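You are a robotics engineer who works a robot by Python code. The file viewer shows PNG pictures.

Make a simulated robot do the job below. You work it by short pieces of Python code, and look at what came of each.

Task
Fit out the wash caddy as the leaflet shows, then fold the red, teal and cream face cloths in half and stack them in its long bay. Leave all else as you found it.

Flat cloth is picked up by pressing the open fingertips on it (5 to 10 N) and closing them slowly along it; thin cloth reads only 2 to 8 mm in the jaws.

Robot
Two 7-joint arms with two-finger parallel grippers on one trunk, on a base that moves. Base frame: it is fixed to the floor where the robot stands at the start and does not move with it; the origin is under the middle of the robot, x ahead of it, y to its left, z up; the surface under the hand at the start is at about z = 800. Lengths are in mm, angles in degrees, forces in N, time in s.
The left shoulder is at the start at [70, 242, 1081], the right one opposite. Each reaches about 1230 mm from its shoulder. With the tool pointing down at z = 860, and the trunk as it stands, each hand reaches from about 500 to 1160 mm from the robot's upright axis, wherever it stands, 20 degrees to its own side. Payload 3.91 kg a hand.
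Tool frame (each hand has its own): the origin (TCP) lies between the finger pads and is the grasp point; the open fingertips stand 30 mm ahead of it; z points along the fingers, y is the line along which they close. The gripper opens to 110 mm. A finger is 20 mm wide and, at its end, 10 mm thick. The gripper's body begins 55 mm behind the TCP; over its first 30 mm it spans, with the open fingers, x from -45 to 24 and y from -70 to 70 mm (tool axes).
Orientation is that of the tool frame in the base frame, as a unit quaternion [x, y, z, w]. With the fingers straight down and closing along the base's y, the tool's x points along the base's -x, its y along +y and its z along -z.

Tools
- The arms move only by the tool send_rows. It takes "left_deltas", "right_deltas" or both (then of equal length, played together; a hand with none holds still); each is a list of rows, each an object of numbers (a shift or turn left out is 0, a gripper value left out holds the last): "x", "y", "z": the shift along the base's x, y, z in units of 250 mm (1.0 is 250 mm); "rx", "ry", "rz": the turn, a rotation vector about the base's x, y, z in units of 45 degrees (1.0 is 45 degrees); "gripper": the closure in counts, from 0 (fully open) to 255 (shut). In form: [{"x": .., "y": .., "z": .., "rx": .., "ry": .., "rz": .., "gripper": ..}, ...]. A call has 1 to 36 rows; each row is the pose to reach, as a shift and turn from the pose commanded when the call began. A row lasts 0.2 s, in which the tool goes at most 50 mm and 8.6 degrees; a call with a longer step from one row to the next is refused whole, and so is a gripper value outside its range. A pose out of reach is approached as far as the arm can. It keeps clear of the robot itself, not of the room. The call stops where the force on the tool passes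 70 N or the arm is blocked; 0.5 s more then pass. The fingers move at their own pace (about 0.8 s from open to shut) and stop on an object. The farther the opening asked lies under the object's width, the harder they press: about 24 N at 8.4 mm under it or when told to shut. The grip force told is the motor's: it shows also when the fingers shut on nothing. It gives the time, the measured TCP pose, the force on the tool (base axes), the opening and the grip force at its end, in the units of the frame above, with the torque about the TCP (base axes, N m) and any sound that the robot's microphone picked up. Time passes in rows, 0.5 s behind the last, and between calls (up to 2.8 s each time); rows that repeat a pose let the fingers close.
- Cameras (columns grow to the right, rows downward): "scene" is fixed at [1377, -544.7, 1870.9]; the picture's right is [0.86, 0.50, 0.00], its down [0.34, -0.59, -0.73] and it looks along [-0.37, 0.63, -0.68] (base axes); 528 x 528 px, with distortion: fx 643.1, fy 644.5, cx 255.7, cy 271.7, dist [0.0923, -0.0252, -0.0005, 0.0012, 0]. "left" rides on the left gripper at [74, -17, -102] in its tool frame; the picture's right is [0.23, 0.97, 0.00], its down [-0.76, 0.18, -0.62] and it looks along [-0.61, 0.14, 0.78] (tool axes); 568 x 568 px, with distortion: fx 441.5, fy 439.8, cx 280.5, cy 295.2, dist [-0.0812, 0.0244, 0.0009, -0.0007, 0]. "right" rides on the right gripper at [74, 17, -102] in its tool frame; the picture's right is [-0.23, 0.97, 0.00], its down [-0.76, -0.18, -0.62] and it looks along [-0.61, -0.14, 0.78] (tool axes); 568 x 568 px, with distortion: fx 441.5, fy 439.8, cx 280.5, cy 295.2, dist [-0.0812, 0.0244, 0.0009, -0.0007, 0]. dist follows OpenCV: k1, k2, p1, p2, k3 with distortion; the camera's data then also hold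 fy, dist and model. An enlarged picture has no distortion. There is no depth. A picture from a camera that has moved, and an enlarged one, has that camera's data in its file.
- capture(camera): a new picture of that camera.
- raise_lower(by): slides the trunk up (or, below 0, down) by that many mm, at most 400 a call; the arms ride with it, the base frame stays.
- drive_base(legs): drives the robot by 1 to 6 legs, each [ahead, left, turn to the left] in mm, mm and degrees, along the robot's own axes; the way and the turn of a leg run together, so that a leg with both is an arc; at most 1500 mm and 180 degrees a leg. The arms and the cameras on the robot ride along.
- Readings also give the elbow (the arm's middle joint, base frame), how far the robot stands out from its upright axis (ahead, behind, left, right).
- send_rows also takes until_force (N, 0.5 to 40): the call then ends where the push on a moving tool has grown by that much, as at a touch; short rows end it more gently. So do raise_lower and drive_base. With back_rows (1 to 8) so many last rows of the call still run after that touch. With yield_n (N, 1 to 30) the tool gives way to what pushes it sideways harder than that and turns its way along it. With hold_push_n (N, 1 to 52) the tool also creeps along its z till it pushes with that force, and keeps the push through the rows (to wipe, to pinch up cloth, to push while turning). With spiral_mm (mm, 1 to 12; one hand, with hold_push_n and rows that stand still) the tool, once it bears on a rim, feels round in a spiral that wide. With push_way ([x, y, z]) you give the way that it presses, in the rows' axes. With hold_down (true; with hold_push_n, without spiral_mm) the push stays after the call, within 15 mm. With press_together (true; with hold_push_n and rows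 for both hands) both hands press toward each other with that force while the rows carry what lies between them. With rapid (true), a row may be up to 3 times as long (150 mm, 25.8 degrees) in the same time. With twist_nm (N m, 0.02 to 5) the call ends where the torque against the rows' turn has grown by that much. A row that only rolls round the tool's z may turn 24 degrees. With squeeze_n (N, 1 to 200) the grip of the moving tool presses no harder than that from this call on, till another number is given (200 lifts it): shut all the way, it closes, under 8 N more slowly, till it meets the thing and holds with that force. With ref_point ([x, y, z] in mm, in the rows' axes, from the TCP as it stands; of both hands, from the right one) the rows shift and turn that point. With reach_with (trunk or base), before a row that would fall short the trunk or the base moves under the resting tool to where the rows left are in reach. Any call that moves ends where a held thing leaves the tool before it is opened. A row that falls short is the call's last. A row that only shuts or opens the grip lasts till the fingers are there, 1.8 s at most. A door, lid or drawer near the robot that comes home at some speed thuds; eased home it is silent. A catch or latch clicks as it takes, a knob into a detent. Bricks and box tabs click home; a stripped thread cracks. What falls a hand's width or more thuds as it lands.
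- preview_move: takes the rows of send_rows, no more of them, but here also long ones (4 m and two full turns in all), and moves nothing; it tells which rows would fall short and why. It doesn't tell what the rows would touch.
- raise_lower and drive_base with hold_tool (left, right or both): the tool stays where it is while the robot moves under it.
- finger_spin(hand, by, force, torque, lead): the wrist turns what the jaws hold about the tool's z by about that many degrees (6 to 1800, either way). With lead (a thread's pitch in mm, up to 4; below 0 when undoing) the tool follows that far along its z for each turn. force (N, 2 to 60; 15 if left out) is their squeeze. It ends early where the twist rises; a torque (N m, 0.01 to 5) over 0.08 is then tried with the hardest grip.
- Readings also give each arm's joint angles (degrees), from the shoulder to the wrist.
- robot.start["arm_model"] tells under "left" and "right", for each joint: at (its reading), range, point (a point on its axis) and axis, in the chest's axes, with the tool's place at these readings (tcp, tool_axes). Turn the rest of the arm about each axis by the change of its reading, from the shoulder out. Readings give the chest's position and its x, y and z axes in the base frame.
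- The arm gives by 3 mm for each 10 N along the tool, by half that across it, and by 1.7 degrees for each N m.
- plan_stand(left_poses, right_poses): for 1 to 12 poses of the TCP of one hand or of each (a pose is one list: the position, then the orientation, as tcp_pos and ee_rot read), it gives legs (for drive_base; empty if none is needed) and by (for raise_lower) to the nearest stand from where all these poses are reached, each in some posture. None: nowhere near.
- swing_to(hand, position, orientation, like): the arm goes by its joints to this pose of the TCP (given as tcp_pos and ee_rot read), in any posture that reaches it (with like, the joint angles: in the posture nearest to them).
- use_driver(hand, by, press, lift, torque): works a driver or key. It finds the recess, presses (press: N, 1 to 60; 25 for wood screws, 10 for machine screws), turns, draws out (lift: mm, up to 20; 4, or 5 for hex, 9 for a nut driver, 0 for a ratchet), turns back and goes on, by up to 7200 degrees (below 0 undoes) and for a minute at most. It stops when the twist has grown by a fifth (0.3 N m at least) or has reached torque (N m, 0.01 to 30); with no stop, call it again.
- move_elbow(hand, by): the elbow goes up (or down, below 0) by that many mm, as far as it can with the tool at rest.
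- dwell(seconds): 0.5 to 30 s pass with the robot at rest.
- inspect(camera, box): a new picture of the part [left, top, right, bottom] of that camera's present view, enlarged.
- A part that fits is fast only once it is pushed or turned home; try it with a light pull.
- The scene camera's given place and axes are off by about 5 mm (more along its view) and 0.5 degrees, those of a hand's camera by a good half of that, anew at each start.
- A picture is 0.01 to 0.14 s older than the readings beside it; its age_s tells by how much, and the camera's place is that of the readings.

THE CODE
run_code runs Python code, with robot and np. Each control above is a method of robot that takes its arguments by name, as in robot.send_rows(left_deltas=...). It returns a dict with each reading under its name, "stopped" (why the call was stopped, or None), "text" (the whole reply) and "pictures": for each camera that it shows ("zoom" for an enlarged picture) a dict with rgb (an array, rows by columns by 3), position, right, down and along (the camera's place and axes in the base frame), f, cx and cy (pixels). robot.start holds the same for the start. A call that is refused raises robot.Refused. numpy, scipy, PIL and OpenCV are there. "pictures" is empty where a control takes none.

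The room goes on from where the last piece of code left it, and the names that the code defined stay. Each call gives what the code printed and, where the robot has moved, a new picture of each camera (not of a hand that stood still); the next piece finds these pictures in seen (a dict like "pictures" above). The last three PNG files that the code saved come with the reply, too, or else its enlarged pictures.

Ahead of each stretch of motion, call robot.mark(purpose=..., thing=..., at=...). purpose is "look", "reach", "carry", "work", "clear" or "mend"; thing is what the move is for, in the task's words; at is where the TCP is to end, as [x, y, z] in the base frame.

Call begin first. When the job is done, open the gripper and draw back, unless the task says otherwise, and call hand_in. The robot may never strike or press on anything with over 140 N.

Request:
begin()

```text
The code runs in /workdir/runs/start0.
time_s: 0.0
left_tcp_pos: [661.6, 597.7, 1049.9]
left_ee_rot: [0.0, 1.0, 0.0, -0.001]
left_force: [0.0, 0.0, 0.0]
left_moment: [0.0, 0.0, 0.0]
left_finger_gap: 110.0
left_finger_force: 0.1
left_joint angles: [132.8, 78.0, -121.0, 104.0, 100.4, -98.5, 24.4]
left_elbow: [188.0, 765.0, 1165.0]
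right_tcp_pos: [639.9, -32.8, 1023.6]
right_ee_rot: [0.0, 1.0, -0.001, -0.001]
right_force: [0.0, 0.0, 0.0]
right_moment: [0.0, 0.0, 0.0]
right_finger_gap: 110.0
right_finger_force: 0.2
right_joint angles: [97.7, 34.9, -83.0, 116.3, -79.5, 97.2, -97.5]
right_elbow: [530.0, -522.0, 1148.0]
trunk travel left (down, up): [-526.0, 414.0]
robot x, y, heading: [0.9, -4.1, 0.3]
stands out: [720.0, 270.0, 850.0, 600.0]
chest position: [9.0, 3.3, 1080.4]
chest axes: [[1.0, -0.0001, -0.0083], [0.0001, 1.0, -0.0031], [0.0083, 0.0031, 1.0]]
at 0 s; pictures: scene, right, left
```

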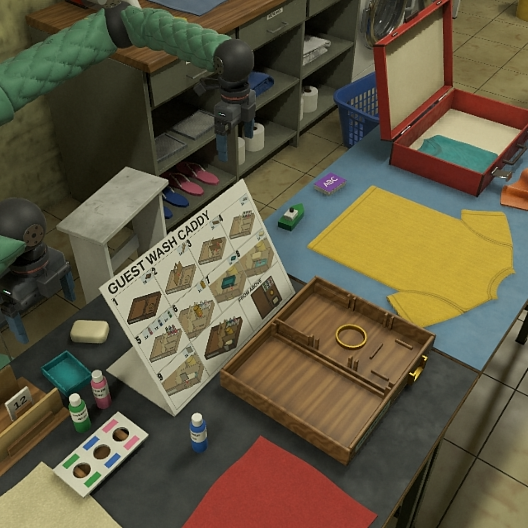

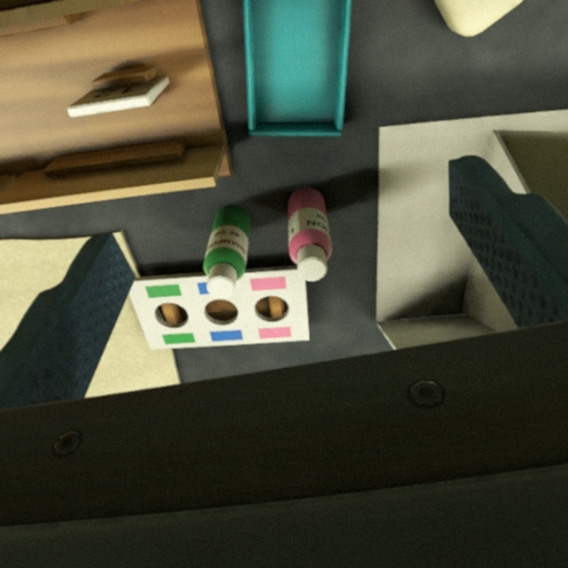

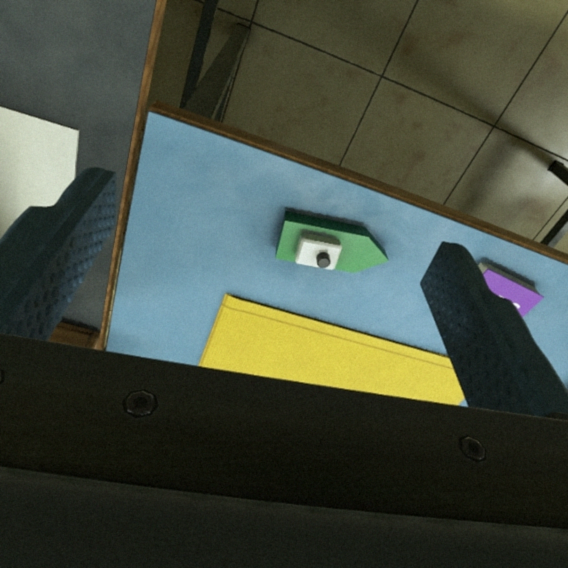

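```python
from PIL import Image
import cv2
print(robot.start.keys())
print({k:(v if k!='rgb' else v.shape) for k,v in robot.start['pictures']['scene'].items()})
def zoom(cam,box,name=None):
    r=robot.inspect(camera=cam,box=box)
    p=r['pictures']['zoom']
    if name: Image.fromarray(p['rgb']).save(name)
    return p
z1=zoom('scene',[95,170,305,420],'a.png')
print(z1['rgb'].shape,{k:v for k,v in z1.items() if k!='rgb'})
z2=zoom('scene',[210,260,450,480],'b.png')
z3=zoom('scene',[0,300,230,528],'c.png')
```

```text
dict_keys(['stopped', 'text', 'time_s', 'left_tcp_pos', 'left_ee_rot', 'left_force', 'left_moment', 'left_finger_gap', 'left_finger_force', 'left_joint angles', 'left_elbow', 'right_tcp_pos', 'right_ee_rot', 'right_force', 'right_moment', 'right_finger_gap', 'right_finger_force', 'right_joint angles', 'right_elbow', 'trunk travel left (down, up)', 'robot x, y, heading', 'stands out', 'chest position', 'chest axes', 'pictures', 'arm_model'])
{'position': array([1377. , -544.7, 1870.9]), 'right': array([0.8643, 0.5031, 0.    ]), 'down': array([ 0.3419, -0.5874, -0.7336]), 'along': array([-0.369 ,  0.634 , -0.6796]), 'f': 643.1, 'cx': 255.7, 'cy': 271.7, 'fy': 644.5, 'dist': array([ 0.0923, -0.0252, -0.0005,  0.0012,  0.    ]), 'model': 'radial', 'age_s': 0.047, 'rgb': (528, 528, 3)}
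(528, 528, 3) {'position': array([1377. , -544.7, 1870.9]), 'right': array([0.8643, 0.5031, 0.    ]), 'down': array([ 0.3419, -0.5874, -0.7336]), 'along': array([-0.369 ,  0.634 , -0.6796]), 'f': 1366.9, 'cx': 381.5, 'cy': 214.9, 'age_s': 0.047}
at 0 s; pictures: a.png, b.png, c.png
```

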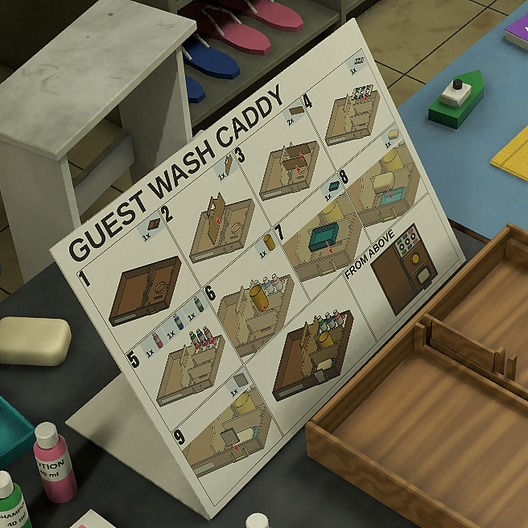

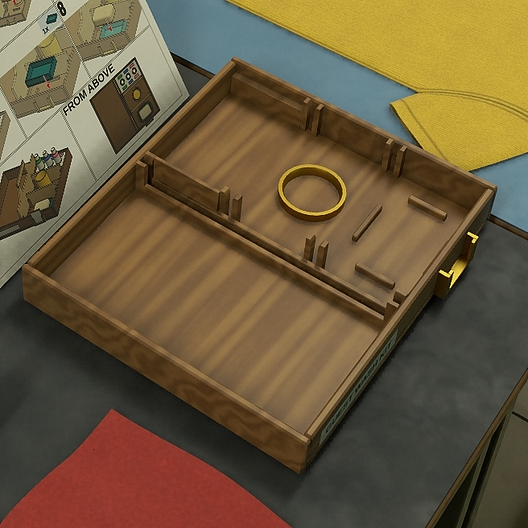

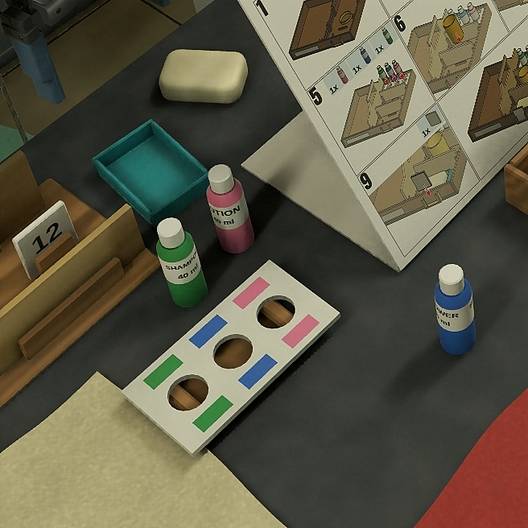

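```python
def ray(p,u,v):
    if 'dist' in p and p.get('dist') is not None:
        K=np.array([[p['f'],0,p['cx']],[0,p.get('fy',p['f']),p['cy']],[0,0,1]])
        xy=cv2.undistortPoints(np.array([[[u,v]]],float),K,np.array(p['dist'],float))[0,0]
    else:
        xy=np.array([(u-p['cx'])/p['f'],(v-p['cy'])/p.get('fy',p['f'])])
    d=np.array(p['along'])+xy[0]*np.array(p['right'])+xy[1]*np.array(p['down'])
    return np.array(p['position'],float),d/np.linalg.norm(d)
def onz(p,u,v,z):
    o,d=ray(p,u,v); return o+d*(z-o[2])/d[2]
def proj(p,P):
    P=np.atleast_2d(np.array(P,float))-np.array(p['position'])
    c=np.stack([P@p['right'],P@p['down'],P@p['along']],1)
    x=c[:,0]/c[:,2];y=c[:,1]/c[:,2]
    if 'dist' in p and p.get('dist') is not None:
        k1,k2,p1,p2,k3=p['dist']; r2=x*x+y*y
        s=1+k1*r2+k2*r2**2+k3*r2**3
        x,y=x*s+2*p1*x*y+p2*(r2+2*x*x), y*s+p1*(r2+2*y*y)+2*p2*x*y
    return np.stack([p['cx']+p['f']*x,p['cy']+p.get('fy',p['f'])*y],1)
def tri(obs):
    A=np.zeros((3,3));b=np.zeros(3)
    R=[ray(*o) for o in obs]
    for o,d in R:
        M=np.eye(3)-np.outer(d,d);A+=M;b+=M@o
    X=np.linalg.solve(A,b)
    return X,[round(float(np.linalg.norm(np.cross(X-o,d))),1) for o,d in R]
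np.set_printoptions(precision=1,suppress=True)
S0=robot.start['pictures']['scene']
# mosaic of 6x zooms
def mosaic(cam,box,step=80,size=88,scale=6):
    base=robot.capture(camera=cam)['pictures'][cam]
    l,t,r,b=box
    W=int((r-l)*scale);H=int((b-t)*scale)
    big=dict(position=base['position'],right=base['right'],down=base['down'],along=base['along'],f=base['f']*scale,cx=(base['cx']-l)*scale,cy=(base['cy']-t)*scale)
    out=np.zeros((H,W,3));wt=np.zeros((H,W))
    N=base['rgb'].shape[0]
    for y in np.arange(t-4,b,step):
        for x in np.arange(l-4,r,step):
            x0=int(min(max(x,0),N-size));y0=int(min(max(y,0),N-size))
            z=zoom(cam,[x0,y0,x0+size,y0+size])
            s=big['f']/z['f']
            M=np.array([[s,0,big['cx']-s*z['cx']],[0,s,big['cy']-s*z['cy']]])
            im=cv2.warpAffine(z['rgb'].astype(np.float32),M,(W,H),flags=cv2.INTER_CUBIC)
            h,w=z['rgb'].shape[:2]
            m=np.zeros((h,w),np.float32);m[3:-3,3:-3]=1
            m=cv2.warpAffine(m,M,(W,H))
            out+=im*m[...,None];wt+=m
    big['rgb']=np.clip(out/np.maximum(wt,1e-6)[...,None],0,255).astype(np.uint8)
    return big
LF=mosaic('scene',[90,170,310,425])
Image.fromarray(LF['rgb']).save('a.png')
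print(LF['rgb'].shape)
```

```text
(1530, 1320, 3)
at 0 s; pictures: a.png
```

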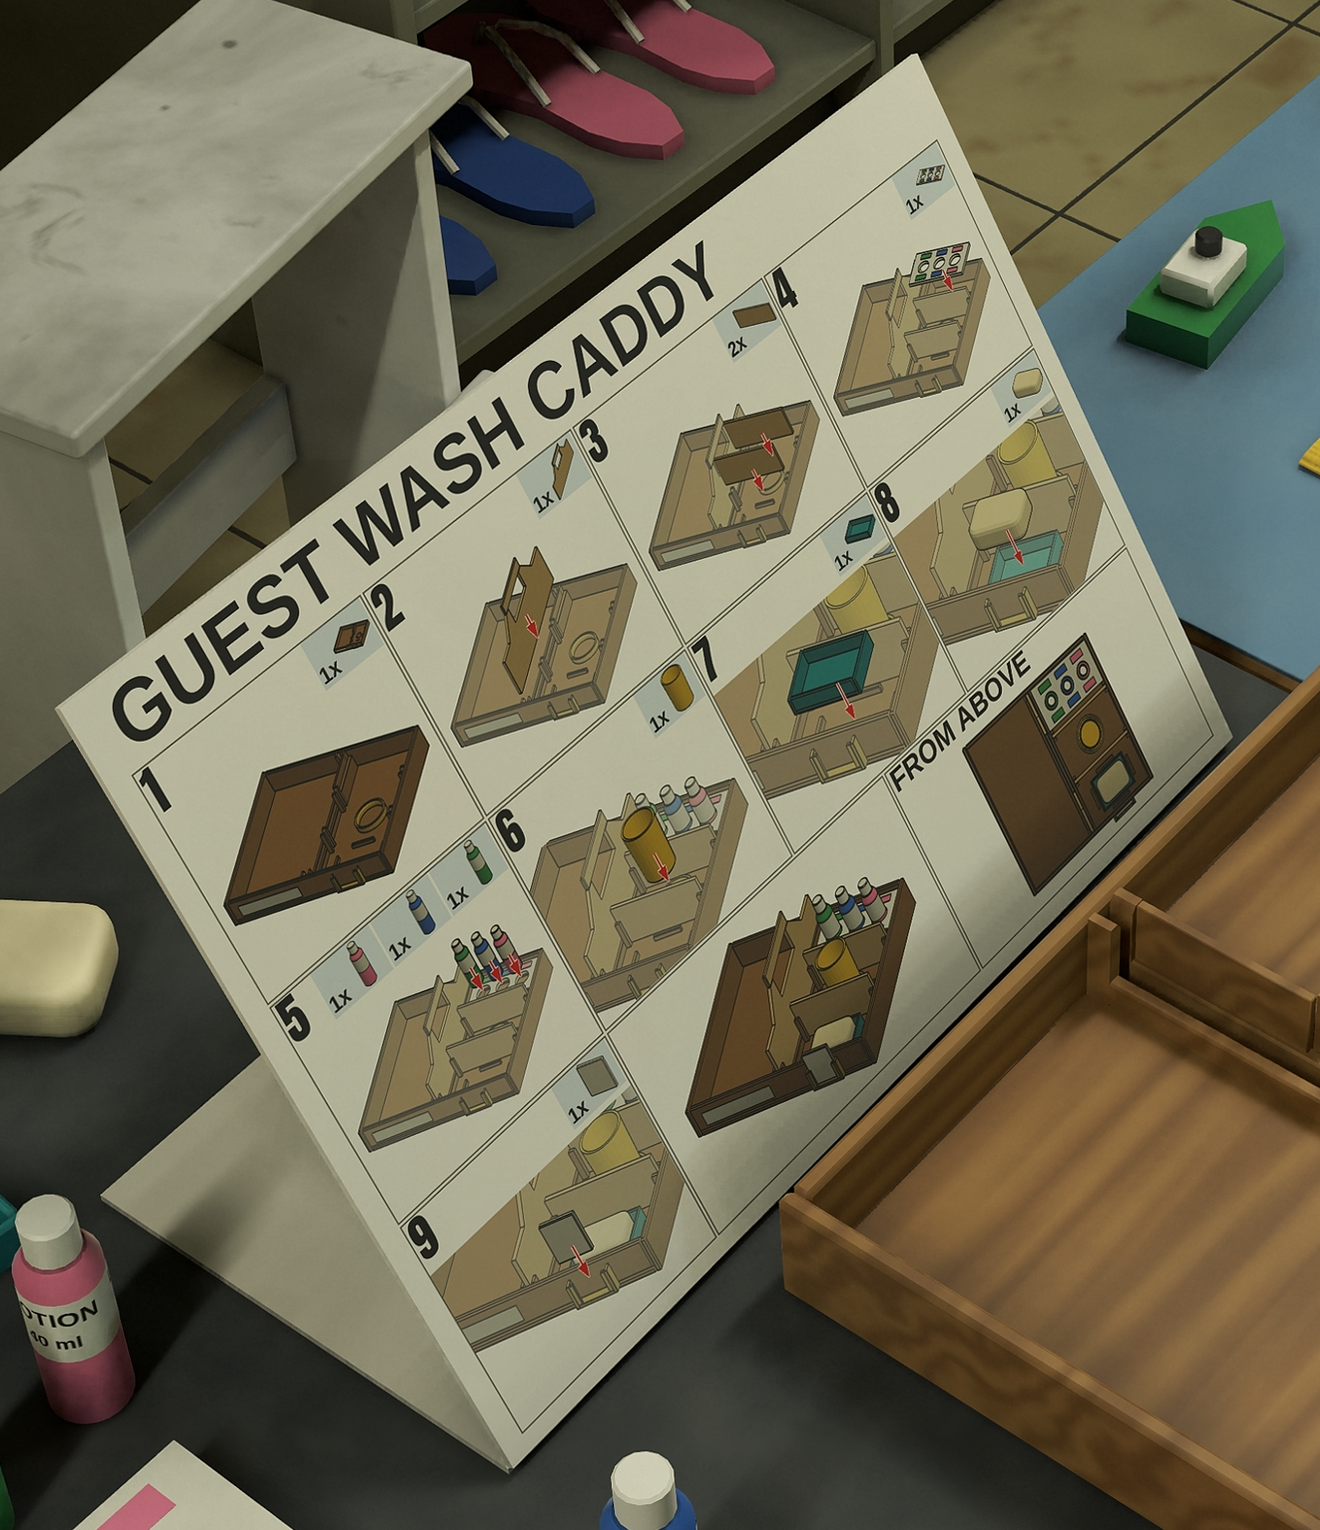

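```python
src=np.float32([[57,708],[916,55],[1232,738],[511,1470]])
W,H=1900,1500
Hm=cv2.getPerspectiveTransform(src,np.float32([[0,0],[W,0],[W,H],[0,H]]))
im=cv2.warpPerspective(LF['rgb'],Hm,(W,H),flags=cv2.INTER_CUBIC)
Image.fromarray(im).save('a.png')
CD=mosaic('scene',[210,265,450,475])
Image.fromarray(CD['rgb']).save('b.png')
TB=mosaic('scene',[0,290,240,528])
Image.fromarray(TB['rgb']).save('c.png')
```

```text
at 0 s; pictures: a.png, b.png, c.png
```

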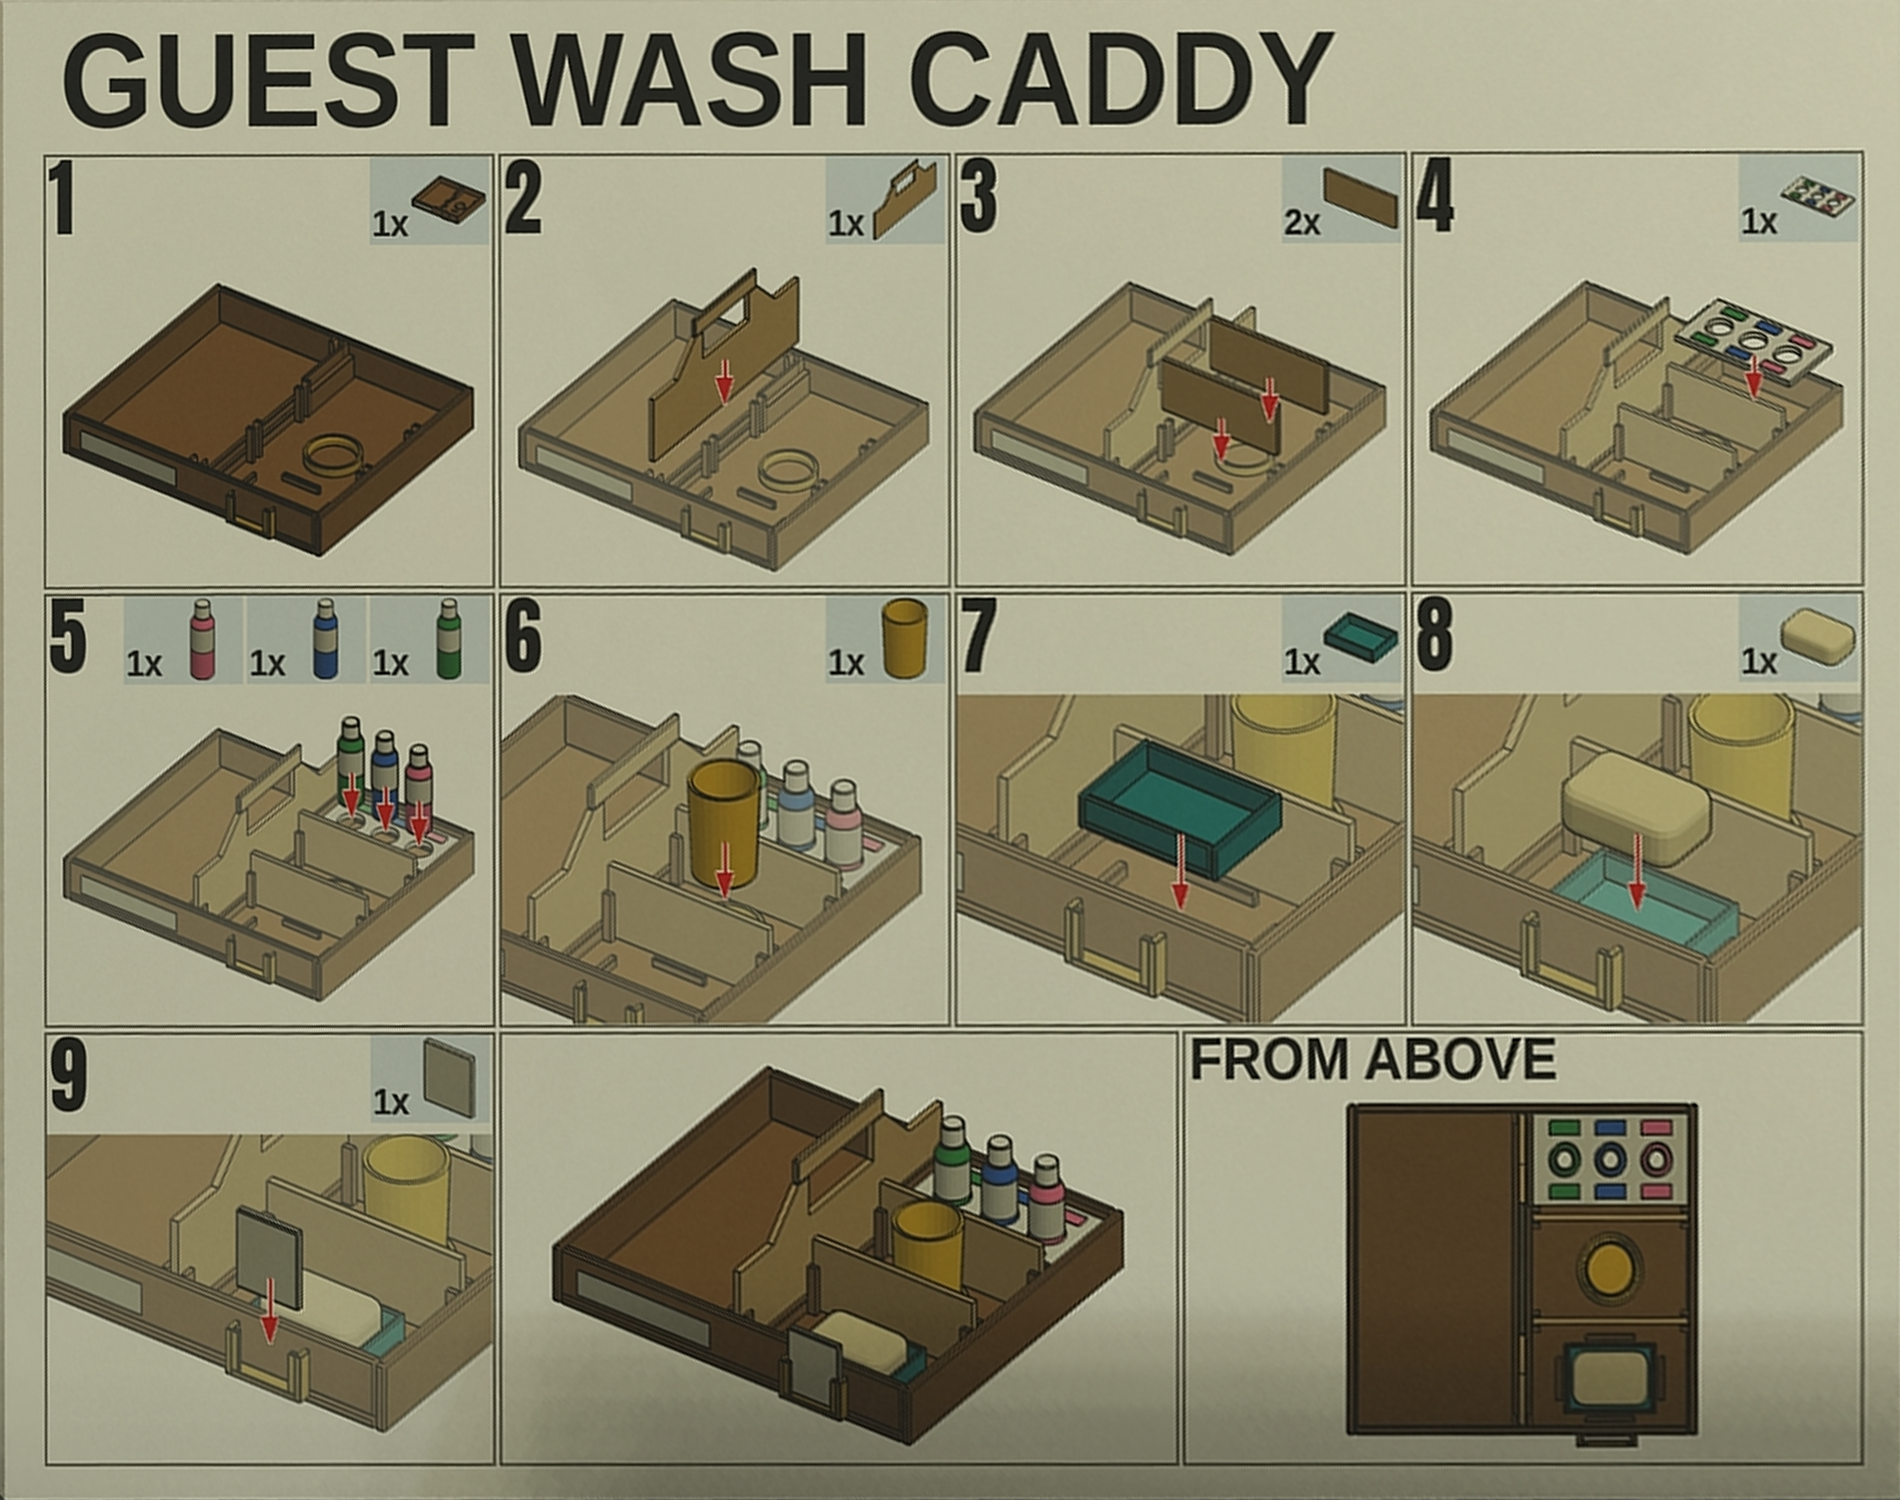

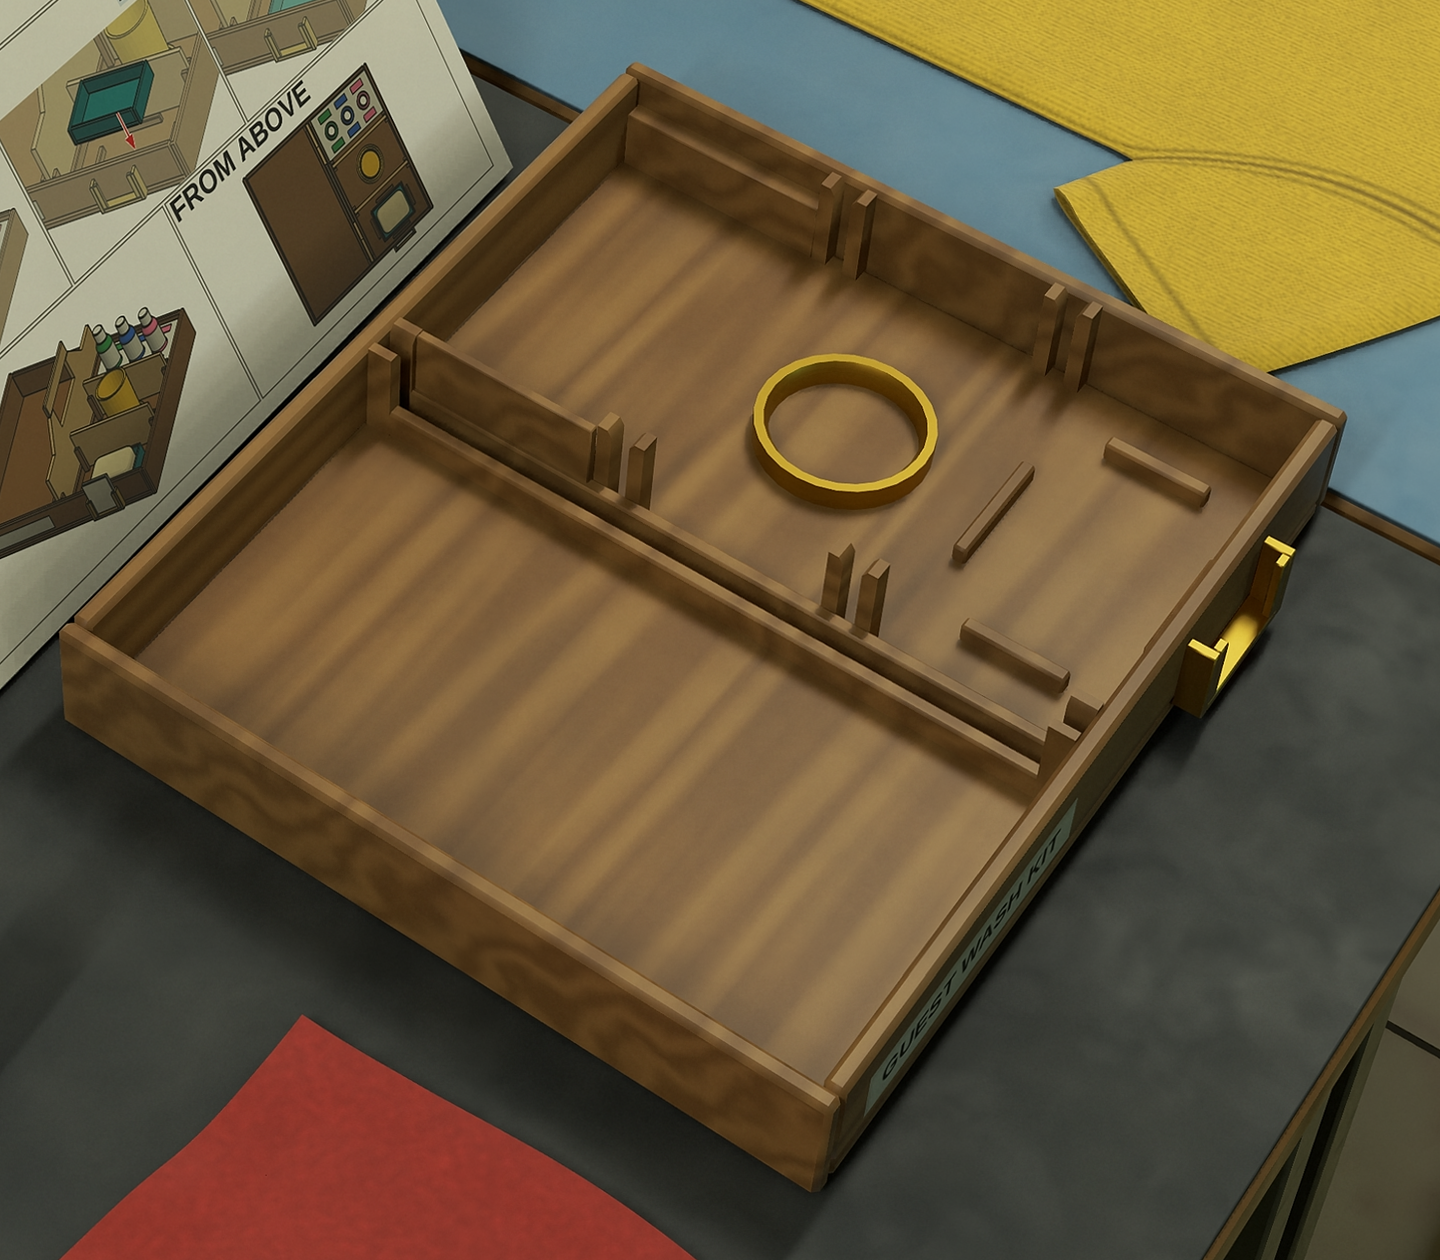

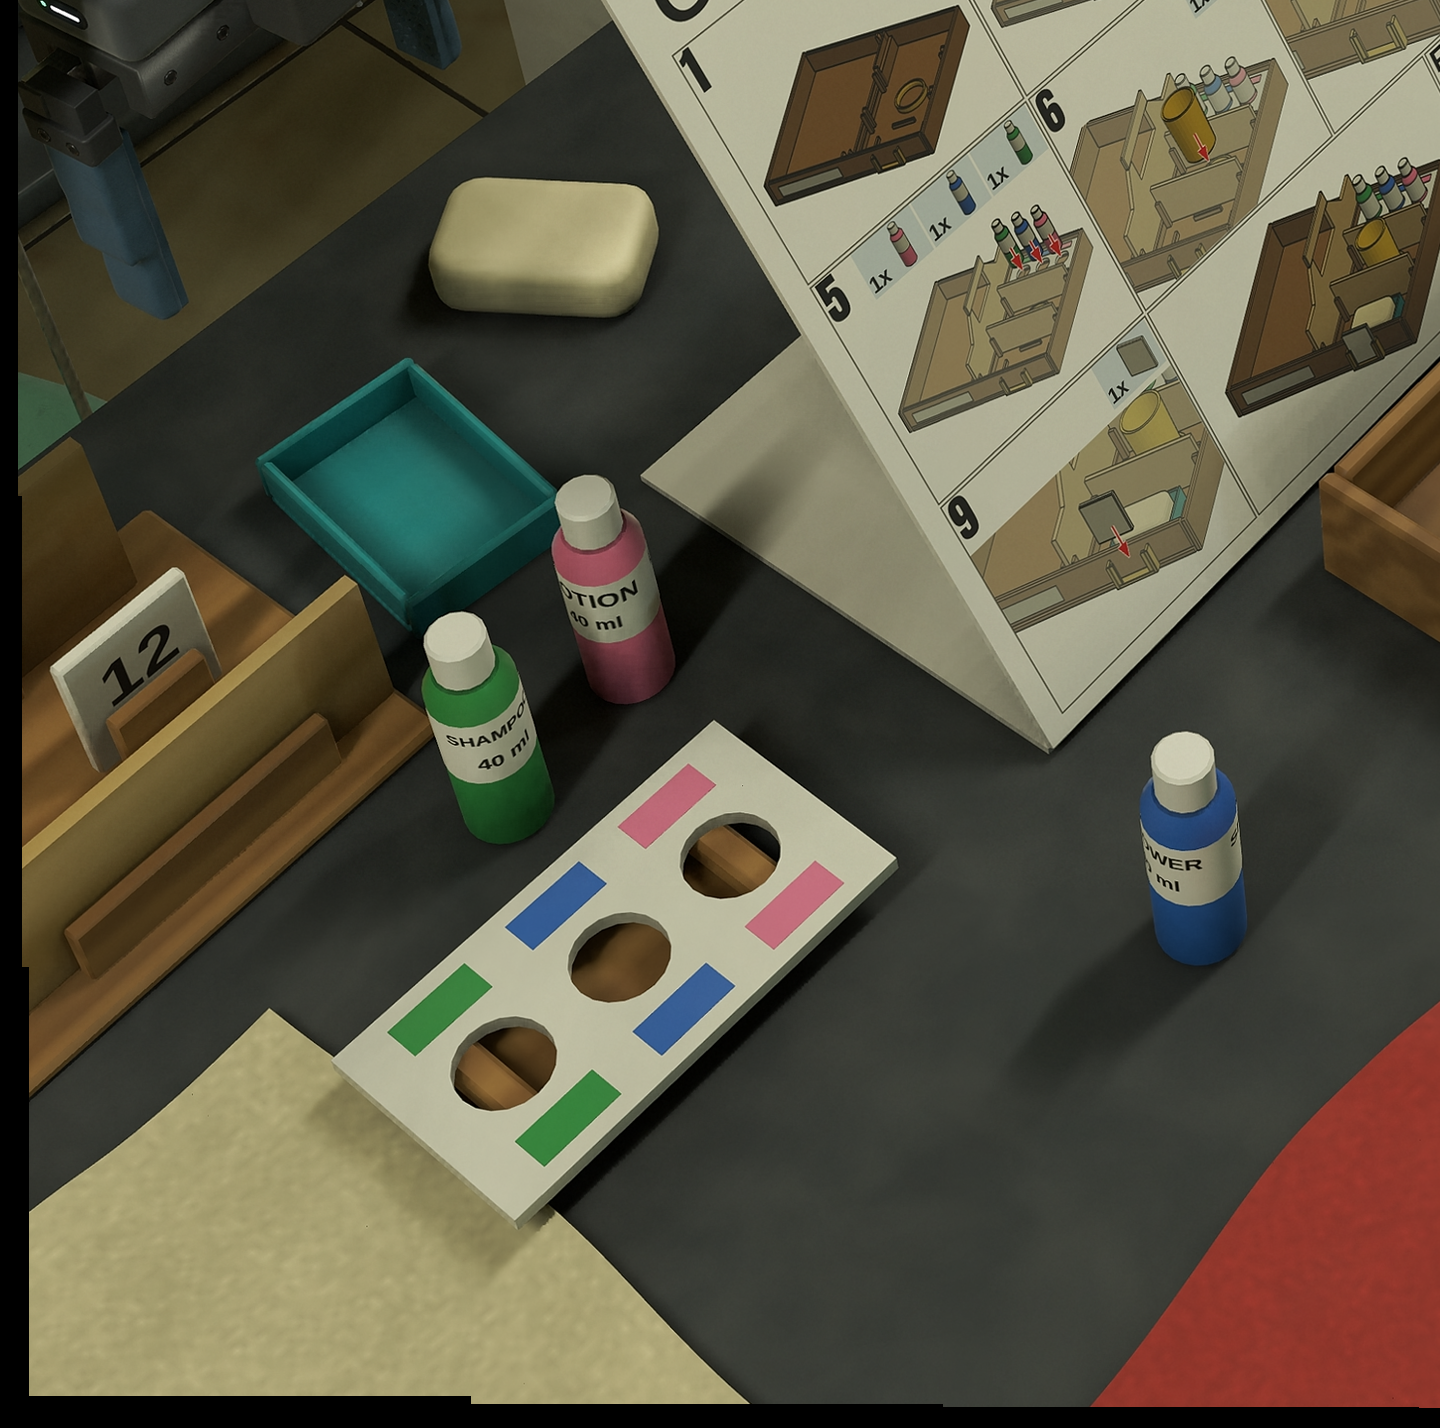

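```python
def topview(p,x0,x1,y0,y1,z,s=1.0,grid=50):
    # picture: up = +x, left = +y
    H=int((x1-x0)*s);W=int((y1-y0)*s)
    X,Y=np.meshgrid(x1-(np.arange(H))/s,y1-(np.arange(W))/s,indexing='ij')
    P=np.stack([X.ravel(),Y.ravel(),np.full(X.size,z)],1)
    uv=proj(p,P).astype(np.float32)
    c=(P-p['position'])
    a=c@p['along']; bad=(a<=0)|(np.hypot(c@p['right'],c@p['down'])>1.2*a)
    uv[bad]=-100
    im=cv2.remap(p['rgb'],uv[:,0].reshape(H,W),uv[:,1].reshape(H,W),cv2.INTER_CUBIC)
    if grid:
        ov=im.copy()
        for x in np.arange(np.ceil(x0/grid)*grid,x1,grid):
            r=int(round((x1-x)*s));cv2.line(ov,(0,r),(W,r),(255,255,255),1)
        for y in np.arange(np.ceil(y0/grid)*grid,y1,grid):
            r=int(round((y1-y)*s));cv2.line(ov,(r,0),(r,H),(255,255,255),1)
        im=cv2.addWeighted(im,0.75,ov,0.25,0)
        for x in np.arange(np.ceil(x0/grid)*grid,x1,grid):
            r=int(round((x1-x)*s));cv2.putText(im,str(int(x)),(2,r-2),0,0.4,(255,255,0),1)
        for y in np.arange(np.ceil(y0/grid)*grid,y1,grid):
            r=int(round((y1-y)*s));cv2.putText(im,str(int(y)),(r+2,12),0,0.4,(255,255,0),1)
    return im
def save(im,n): Image.fromarray(im if isinstance(im,np.ndarray) else im['rgb']).save(n)
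R0=robot.start['pictures']['right'];L0=robot.start['pictures']['left']
save(topview(S0,350,1450,-450,1400,800,0.9,100),'a.png')
save(mosaic('right',[0,0,568,420],step=170,size=190,scale=2.5),'b.png')
save(mosaic('scene',[330,0,528,230],step=100,size=120,scale=5),'c.png')
```

```text
at 0 s; pictures: a.png, b.png, c.png
```

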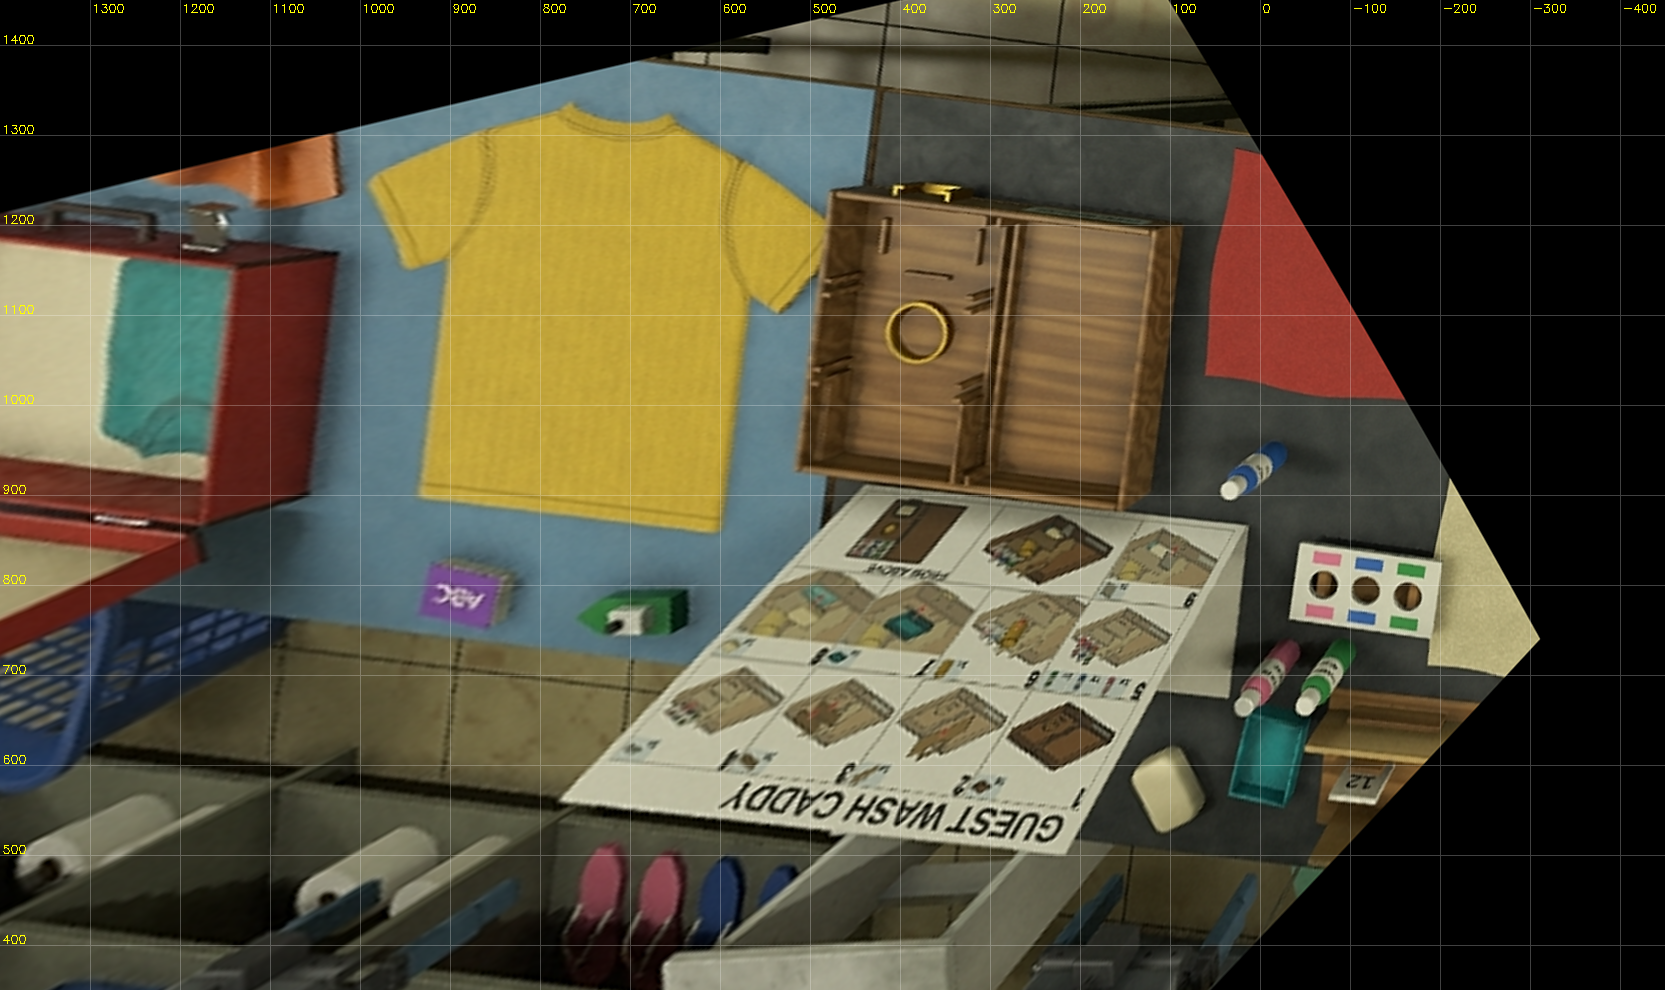

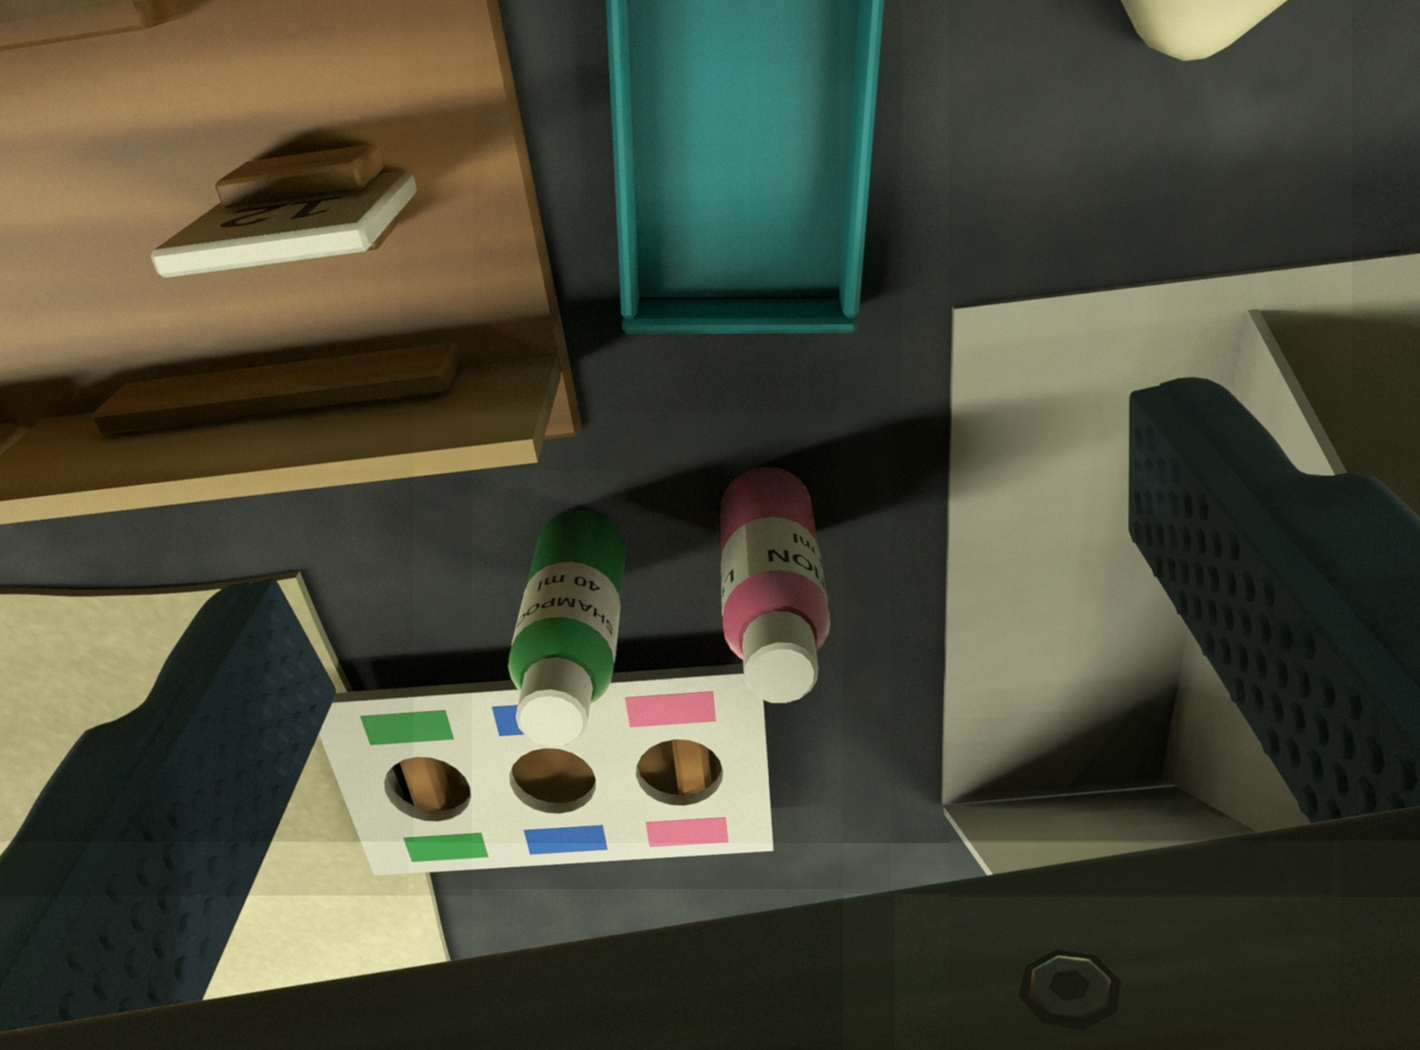

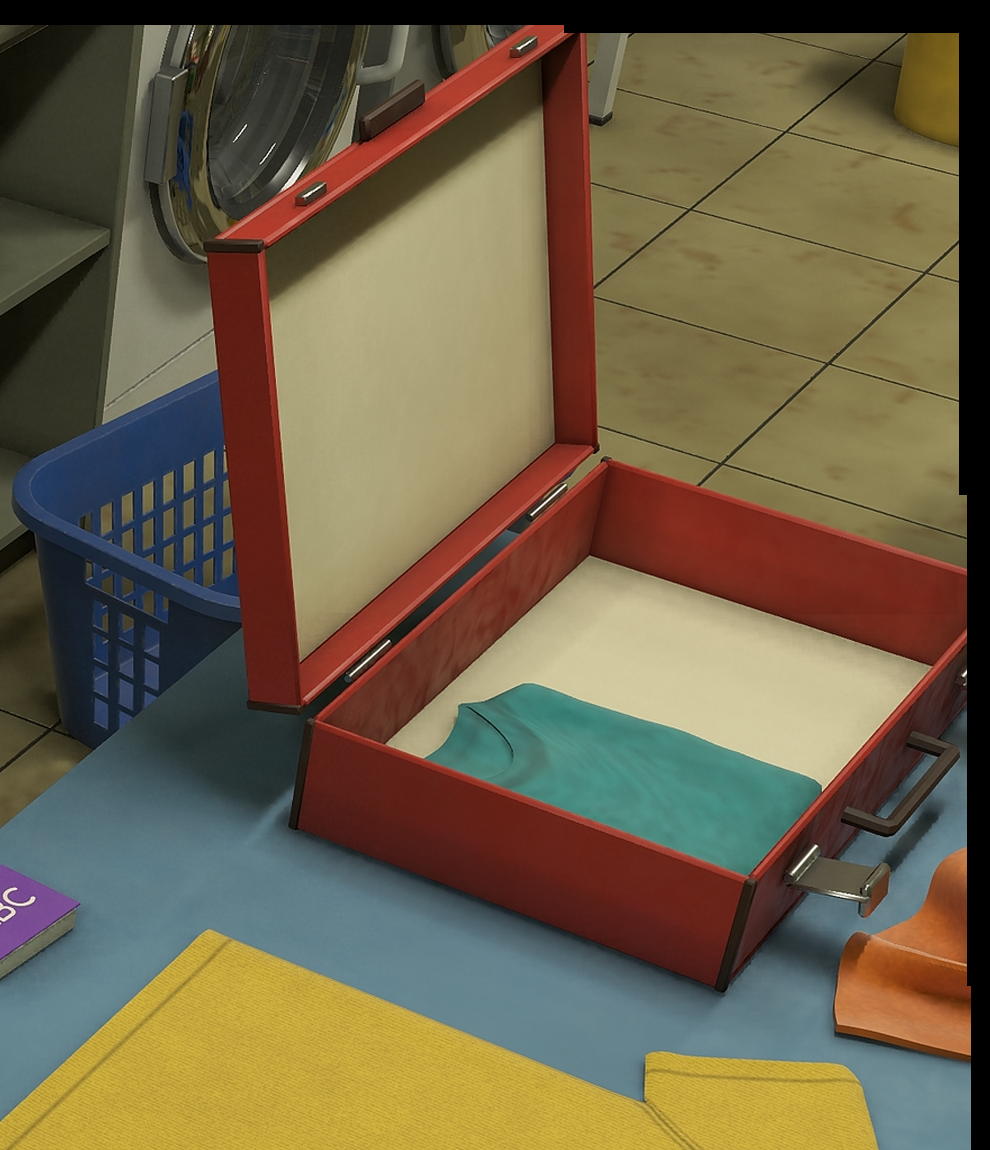

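```python
import json
for h in ['left','right']:
    print(h, robot.start['arm_model'][h])
print('leaflet bottom',onz(LF,511,1470,800),onz(LF,1232,738,800),'base back',onz(LF,102,1197,800))
# leaflet top corners: assume rectangle
a=onz(LF,511,1470,800);b=onz(LF,1232,738,800);e=(b-a)/np.linalg.norm(b-a)
for uv,p0 in [((57,708),a),((916,55),b)]:
    o,d=ray(LF,*uv);t=((p0-o)@e)/(d@e);print('top',o+t*d)
print('stool feet/top')
for z in [450,500,600]:
    print(z,[onz(S0,*uv,z) for uv in [(58,227),(100,244),(168,183),(128,166)]])
print(tri([(TB,714,720),(R0,762/2.5,675/2.5)]))
print(tri([(TB,897,860),(R0,772/2.5,850/2.5)]))
print(tri([(TB,640,476),(R0,953/2.5,308/2.5)]))
print(tri([(TB,1050,750),(R0,944/2.5,805/2.5)]))
print('pink cap',tri([(TB,587,497),(R0,780/2.5,672/2.5)]))
print('green cap',tri([(TB,457,637),(R0,551/2.5,717/2.5)]))
print('cloth corner',tri([(TB,269,1010),(R0,300/2.5,572/2.5)]))
```

```text
left {'at': [132.81, 77.99, -120.96, 104.0, 100.39, -98.49, 24.45], 'range': [[-66.0, 170.0], [-23.0, 147.0], [-147.0, 147.0], [2.0, 144.0], [-164.0, 164.0], [-115.0, 115.0], [-172.0, 172.0]], 'point': [[61.0, 152.5, 1.7], [61.0, 239.2, 2.0], [85.6, 397.8, 25.6], [178.6, 761.2, 88.2], [336.2, 729.3, 120.6], [641.0, 590.1, 174.6], [641.9, 590.4, 119.6]], 'axis': [[0.0, -1.0, -0.0031], [-0.6857, -0.0023, 0.7279], [-0.1514, -0.9777, -0.1457], [0.2218, 0.11, -0.9689], [-0.898, 0.4102, -0.159], [-0.4137, -0.9103, -0.012], [-0.0154, -0.0061, 0.9999]], 'slides': [False, False, False, False, False, False, False], 'tcp': [644.0, 591.2, -15.4], 'tool_axes': [[-0.9999, 0.0, -0.0154], [-0.0001, 1.0, 0.0061], [0.0154, 0.0061, -0.9999]]}
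right {'at': [97.75, 34.89, -82.96, 116.34, -79.5, 97.21, -97.49], 'range': [[-66.0, 170.0], [-23.0, 147.0], [-147.0, 147.0], [2.0, 144.0], [-164.0, 164.0], [-115.0, 115.0], [-172.0, 172.0]], 'point': [[61.0, -159.2, 0.8], [61.0, -245.8, 0.5], [192.7, -338.7, 19.2], [520.3, -525.1, 70.6], [576.6, -373.8, 99.0], [619.9, -40.1, 144.0], [620.8, -39.8, 89.0]], 'axis': [[0.0, -1.0, -0.0031], [0.143, 0.0031, -0.9897], [0.8119, -0.5723, 0.1156], [-0.2113, -0.1036, 0.9719], [0.1276, 0.9829, 0.1325], [-0.9913, 0.1306, -0.0142], [0.015, 0.0051, -0.9999]], 'slides': [False, False, False, False, False, False, False], 'tcp': [622.8, -39.1, -46.0], 'tool_axes': [[-0.9999, 0.0003, -0.015], [0.0002, 1.0, 0.0051], [0.015, 0.0051, -0.9999]]}
leaflet bottom [867.6  14.3 800. ] [913.9 437.4 800. ] base back [677.4  35.1 800. ]
top [ 716.5   30.9 1062.2]
top [ 762.7  454.  1061.5]
stool feet/top
450 [array([-104.9,  631.7,  450. ]), array([ 79.6, 634.2, 450. ]), array([  67.9, 1041.1,  450. ]), array([-134. , 1054.9,  450. ])]
500 [array([-52.7, 590.3, 500. ]), array([125.2, 592.8, 500. ]), array([114. , 985.3, 500. ]), array([-80.8, 998.6, 500. ])]
600 [array([ 51.6, 507.5, 600. ]), array([216.6, 509.8, 600. ]), array([206.1, 873.7, 600. ]), array([ 25.6, 886. , 600. ])]
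(array([778.4, -44.5, 825. ]), [0.3, 0.3])
(array([860.8, -56.5, 823.8]), [0.6, 0.6])
(array([678.2,  33.2, 802.7]), [0.4, 0.4])
(array([869.8,  11.1, 805.3]), [0.3, 0.3])
pink cap (array([729.5, -32.4, 895.2]), [0.9, 0.9])
green cap (array([730.3, -94.2, 895. ]), [0.8, 0.8])
cloth corner (array([ 715.6, -188.7,  804.9]), [0.9, 0.9])
at 0 s; pictures: none, as the robot has not moved
```

```python
from scipy.spatial.transform import Rotation as Rot, Slerp
last=robot.start
RD=Rot.from_quat([0,1,0,0])
def ori(yaw,tilt=0,side=0):
    # yaw about base z; tilt>0: fingers point forward (toward the way the camera looks); side: about the hand's forward axis
    return Rot.from_euler('z',yaw,degrees=True)*Rot.from_euler('y',-tilt,degrees=True)*Rot.from_euler('x',side,degrees=True)*RD
def pose(h): return np.array(last[h+'_tcp_pos'],float),Rot.from_quat(last[h+'_ee_rot'])
CMD={h:pose(h) for h in ['left','right']}
def g_of(mm): return float(np.clip(255*(1-mm/110),0,255))
def show(r,hs=('right',)):
    print('t',r['time_s'],'stopped',r['stopped'])
    for h in hs:
        p,R=pose(h);M=R.as_matrix()
        print(h,p,'yaw %.1f'%np.degrees(np.arctan2(-M[0,1],M[1,1])),'zax',np.round(M[:,2],3).tolist(),'F',r[h+'_force'],'M',r[h+'_moment'],'gap',r[h+'_finger_gap'],r[h+'_finger_force'],'J',r[h+'_joint angles'],'elb',r[h+'_elbow'])
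    ex=[l for l in r['text'].split('\n') if not any(l.startswith(k) for k in ['time_s','left_','right_','trunk travel','robot x','stands out','chest '])]
    if ex: print(ex)
def path(h,wps,v=42,w=7.5,blend=40,ease=True,start=None):
    """wps: list of (pos, Rot or None, gap or None). Rounded polyline, returns list of (pos,Rot,gap)"""
    p0,R0_=start if start is not None else CMD[h]
    P=[np.array(p0,float)];Rs=[R0_];G=[None]
    for wp in wps:
        P.append(np.array(wp[0],float));Rs.append(wp[1] if len(wp)>1 and wp[1] is not None else Rs[-1]);G.append(wp[2] if len(wp)>2 else None)
    n=len(P)
    L=[np.linalg.norm(P[i+1]-P[i]) for i in range(n-1)]
    # dense samples in parameter s (segment index)
    S=np.linspace(0,n-1,(n-1)*200+1)
    def lin(s):
        i=min(int(s),n-2);return P[i]+(P[i+1]-P[i])*(s-i)
    bl=[blend]*n if np.isscalar(blend) else [0]+list(blend)+[0]
    pos=[]
    for s in S:
        k=int(round(s));q=lin(s)
        if 0<k<n-1 and L[k-1]>1e-6 and L[k]>1e-6 and bl[k]>0:
            a=min(bl[k]/L[k-1],0.5);b=min(bl[k]/L[k],0.5)
            if k-a<s<k+b:
                t=0.5*(s-(k-a))/a if s<k else 0.5+0.5*(s-k)/b
                q=(1-t)**2*lin(k-a)+2*t*(1-t)*P[k]+t*t*lin(k+b)
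        pos.append(q)
    pos=np.array(pos)
    sl=Slerp(np.arange(n),Rot.concatenate(Rs));RR=sl(S)
    vs=np.array([v]*(n-1) if np.isscalar(v) else v,float)[np.minimum(S[:-1].astype(int),n-2)]
    dt=np.maximum(np.linalg.norm(np.diff(pos,axis=0),axis=1)/vs,np.degrees((RR[1:]*RR[:-1].inv()).magnitude())/w)+1e-9
    T=np.r_[0,np.cumsum(dt)]
    if ease and T[-1]>1.0:
        N=int(np.ceil(T[-1]+1.0));wt=np.ones(N);wt[0]=0.55;wt[-1]=0.45
    else:
        N=max(1,int(np.ceil(T[-1]-1e-3)));wt=np.ones(N)
    tt=np.cumsum(wt)/wt.sum()*T[-1]
    out=[]
    for t in tt:
        s=float(np.clip(np.interp(t,T,S),0,n-1))
        q=np.array([np.interp(s,S,pos[:,j]) for j in range(3)])
        i=min(int(np.ceil(s-1e-6)),n-1)
        g=None
        for j in range(i+1):
            if G[j] is not None: g=G[j]
        out.append((q,sl(s),g))
    return out
def rows_of(h,pts,start=None):
    p0,R0_=start if start is not None else CMD[h];rows=[]
    for q,R,g in pts:
        d=(q-p0)/250;rv=np.degrees((R*R0_.inv()).as_rotvec())/45
        r=dict(x=d[0],y=d[1],z=d[2],rx=rv[0],ry=rv[1],rz=rv[2]);r={k:float(x) for k,x in r.items()}
        if g is not None:r['gripper']=int(round(g_of(g)))
        rows.append(r)
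    return rows
def send(h,pts,quiet=False,**kw):
    global last
    r=robot.send_rows(**{h+'_deltas':rows_of(h,pts)},**kw);last=r
    p,R=pose(h)
    if r['stopped'] is None and not any(k in kw for k in ['hold_push_n','yield_n']) and np.linalg.norm(p-pts[-1][0])<6 and 'until_force' not in kw: CMD[h]=(np.array(pts[-1][0]),pts[-1][1])
    else: CMD[h]=(p,R if np.degrees((R*pts[-1][1].inv()).magnitude())>1.5 else pts[-1][1])
    if not quiet: show(r,(h,))
    return r
def move(h,wps,v=42,w=7.5,blend=40,ease=True,**kw):
    return send(h,path(h,wps,v,w,blend,ease),**kw)
def prev(h,wps,**kw):
    pts=path(h,wps,**kw)
    if len(pts)>36: pts=[pts[int(i)] for i in np.linspace(0,len(pts)-1,36)]
    r=robot.preview_move(**{h+'_deltas':rows_of(h,pts)});print(len(pts),r['text']);return r
def mark(purpose,thing,at): robot.mark(purpose=purpose,thing=thing,at=[float(x) for x in at])
wp=[([620,-120,1250],ori(-96),None)]
prev('right',wp)
```

```text
14 every row is in reach
at 0 s; pictures: scene
```

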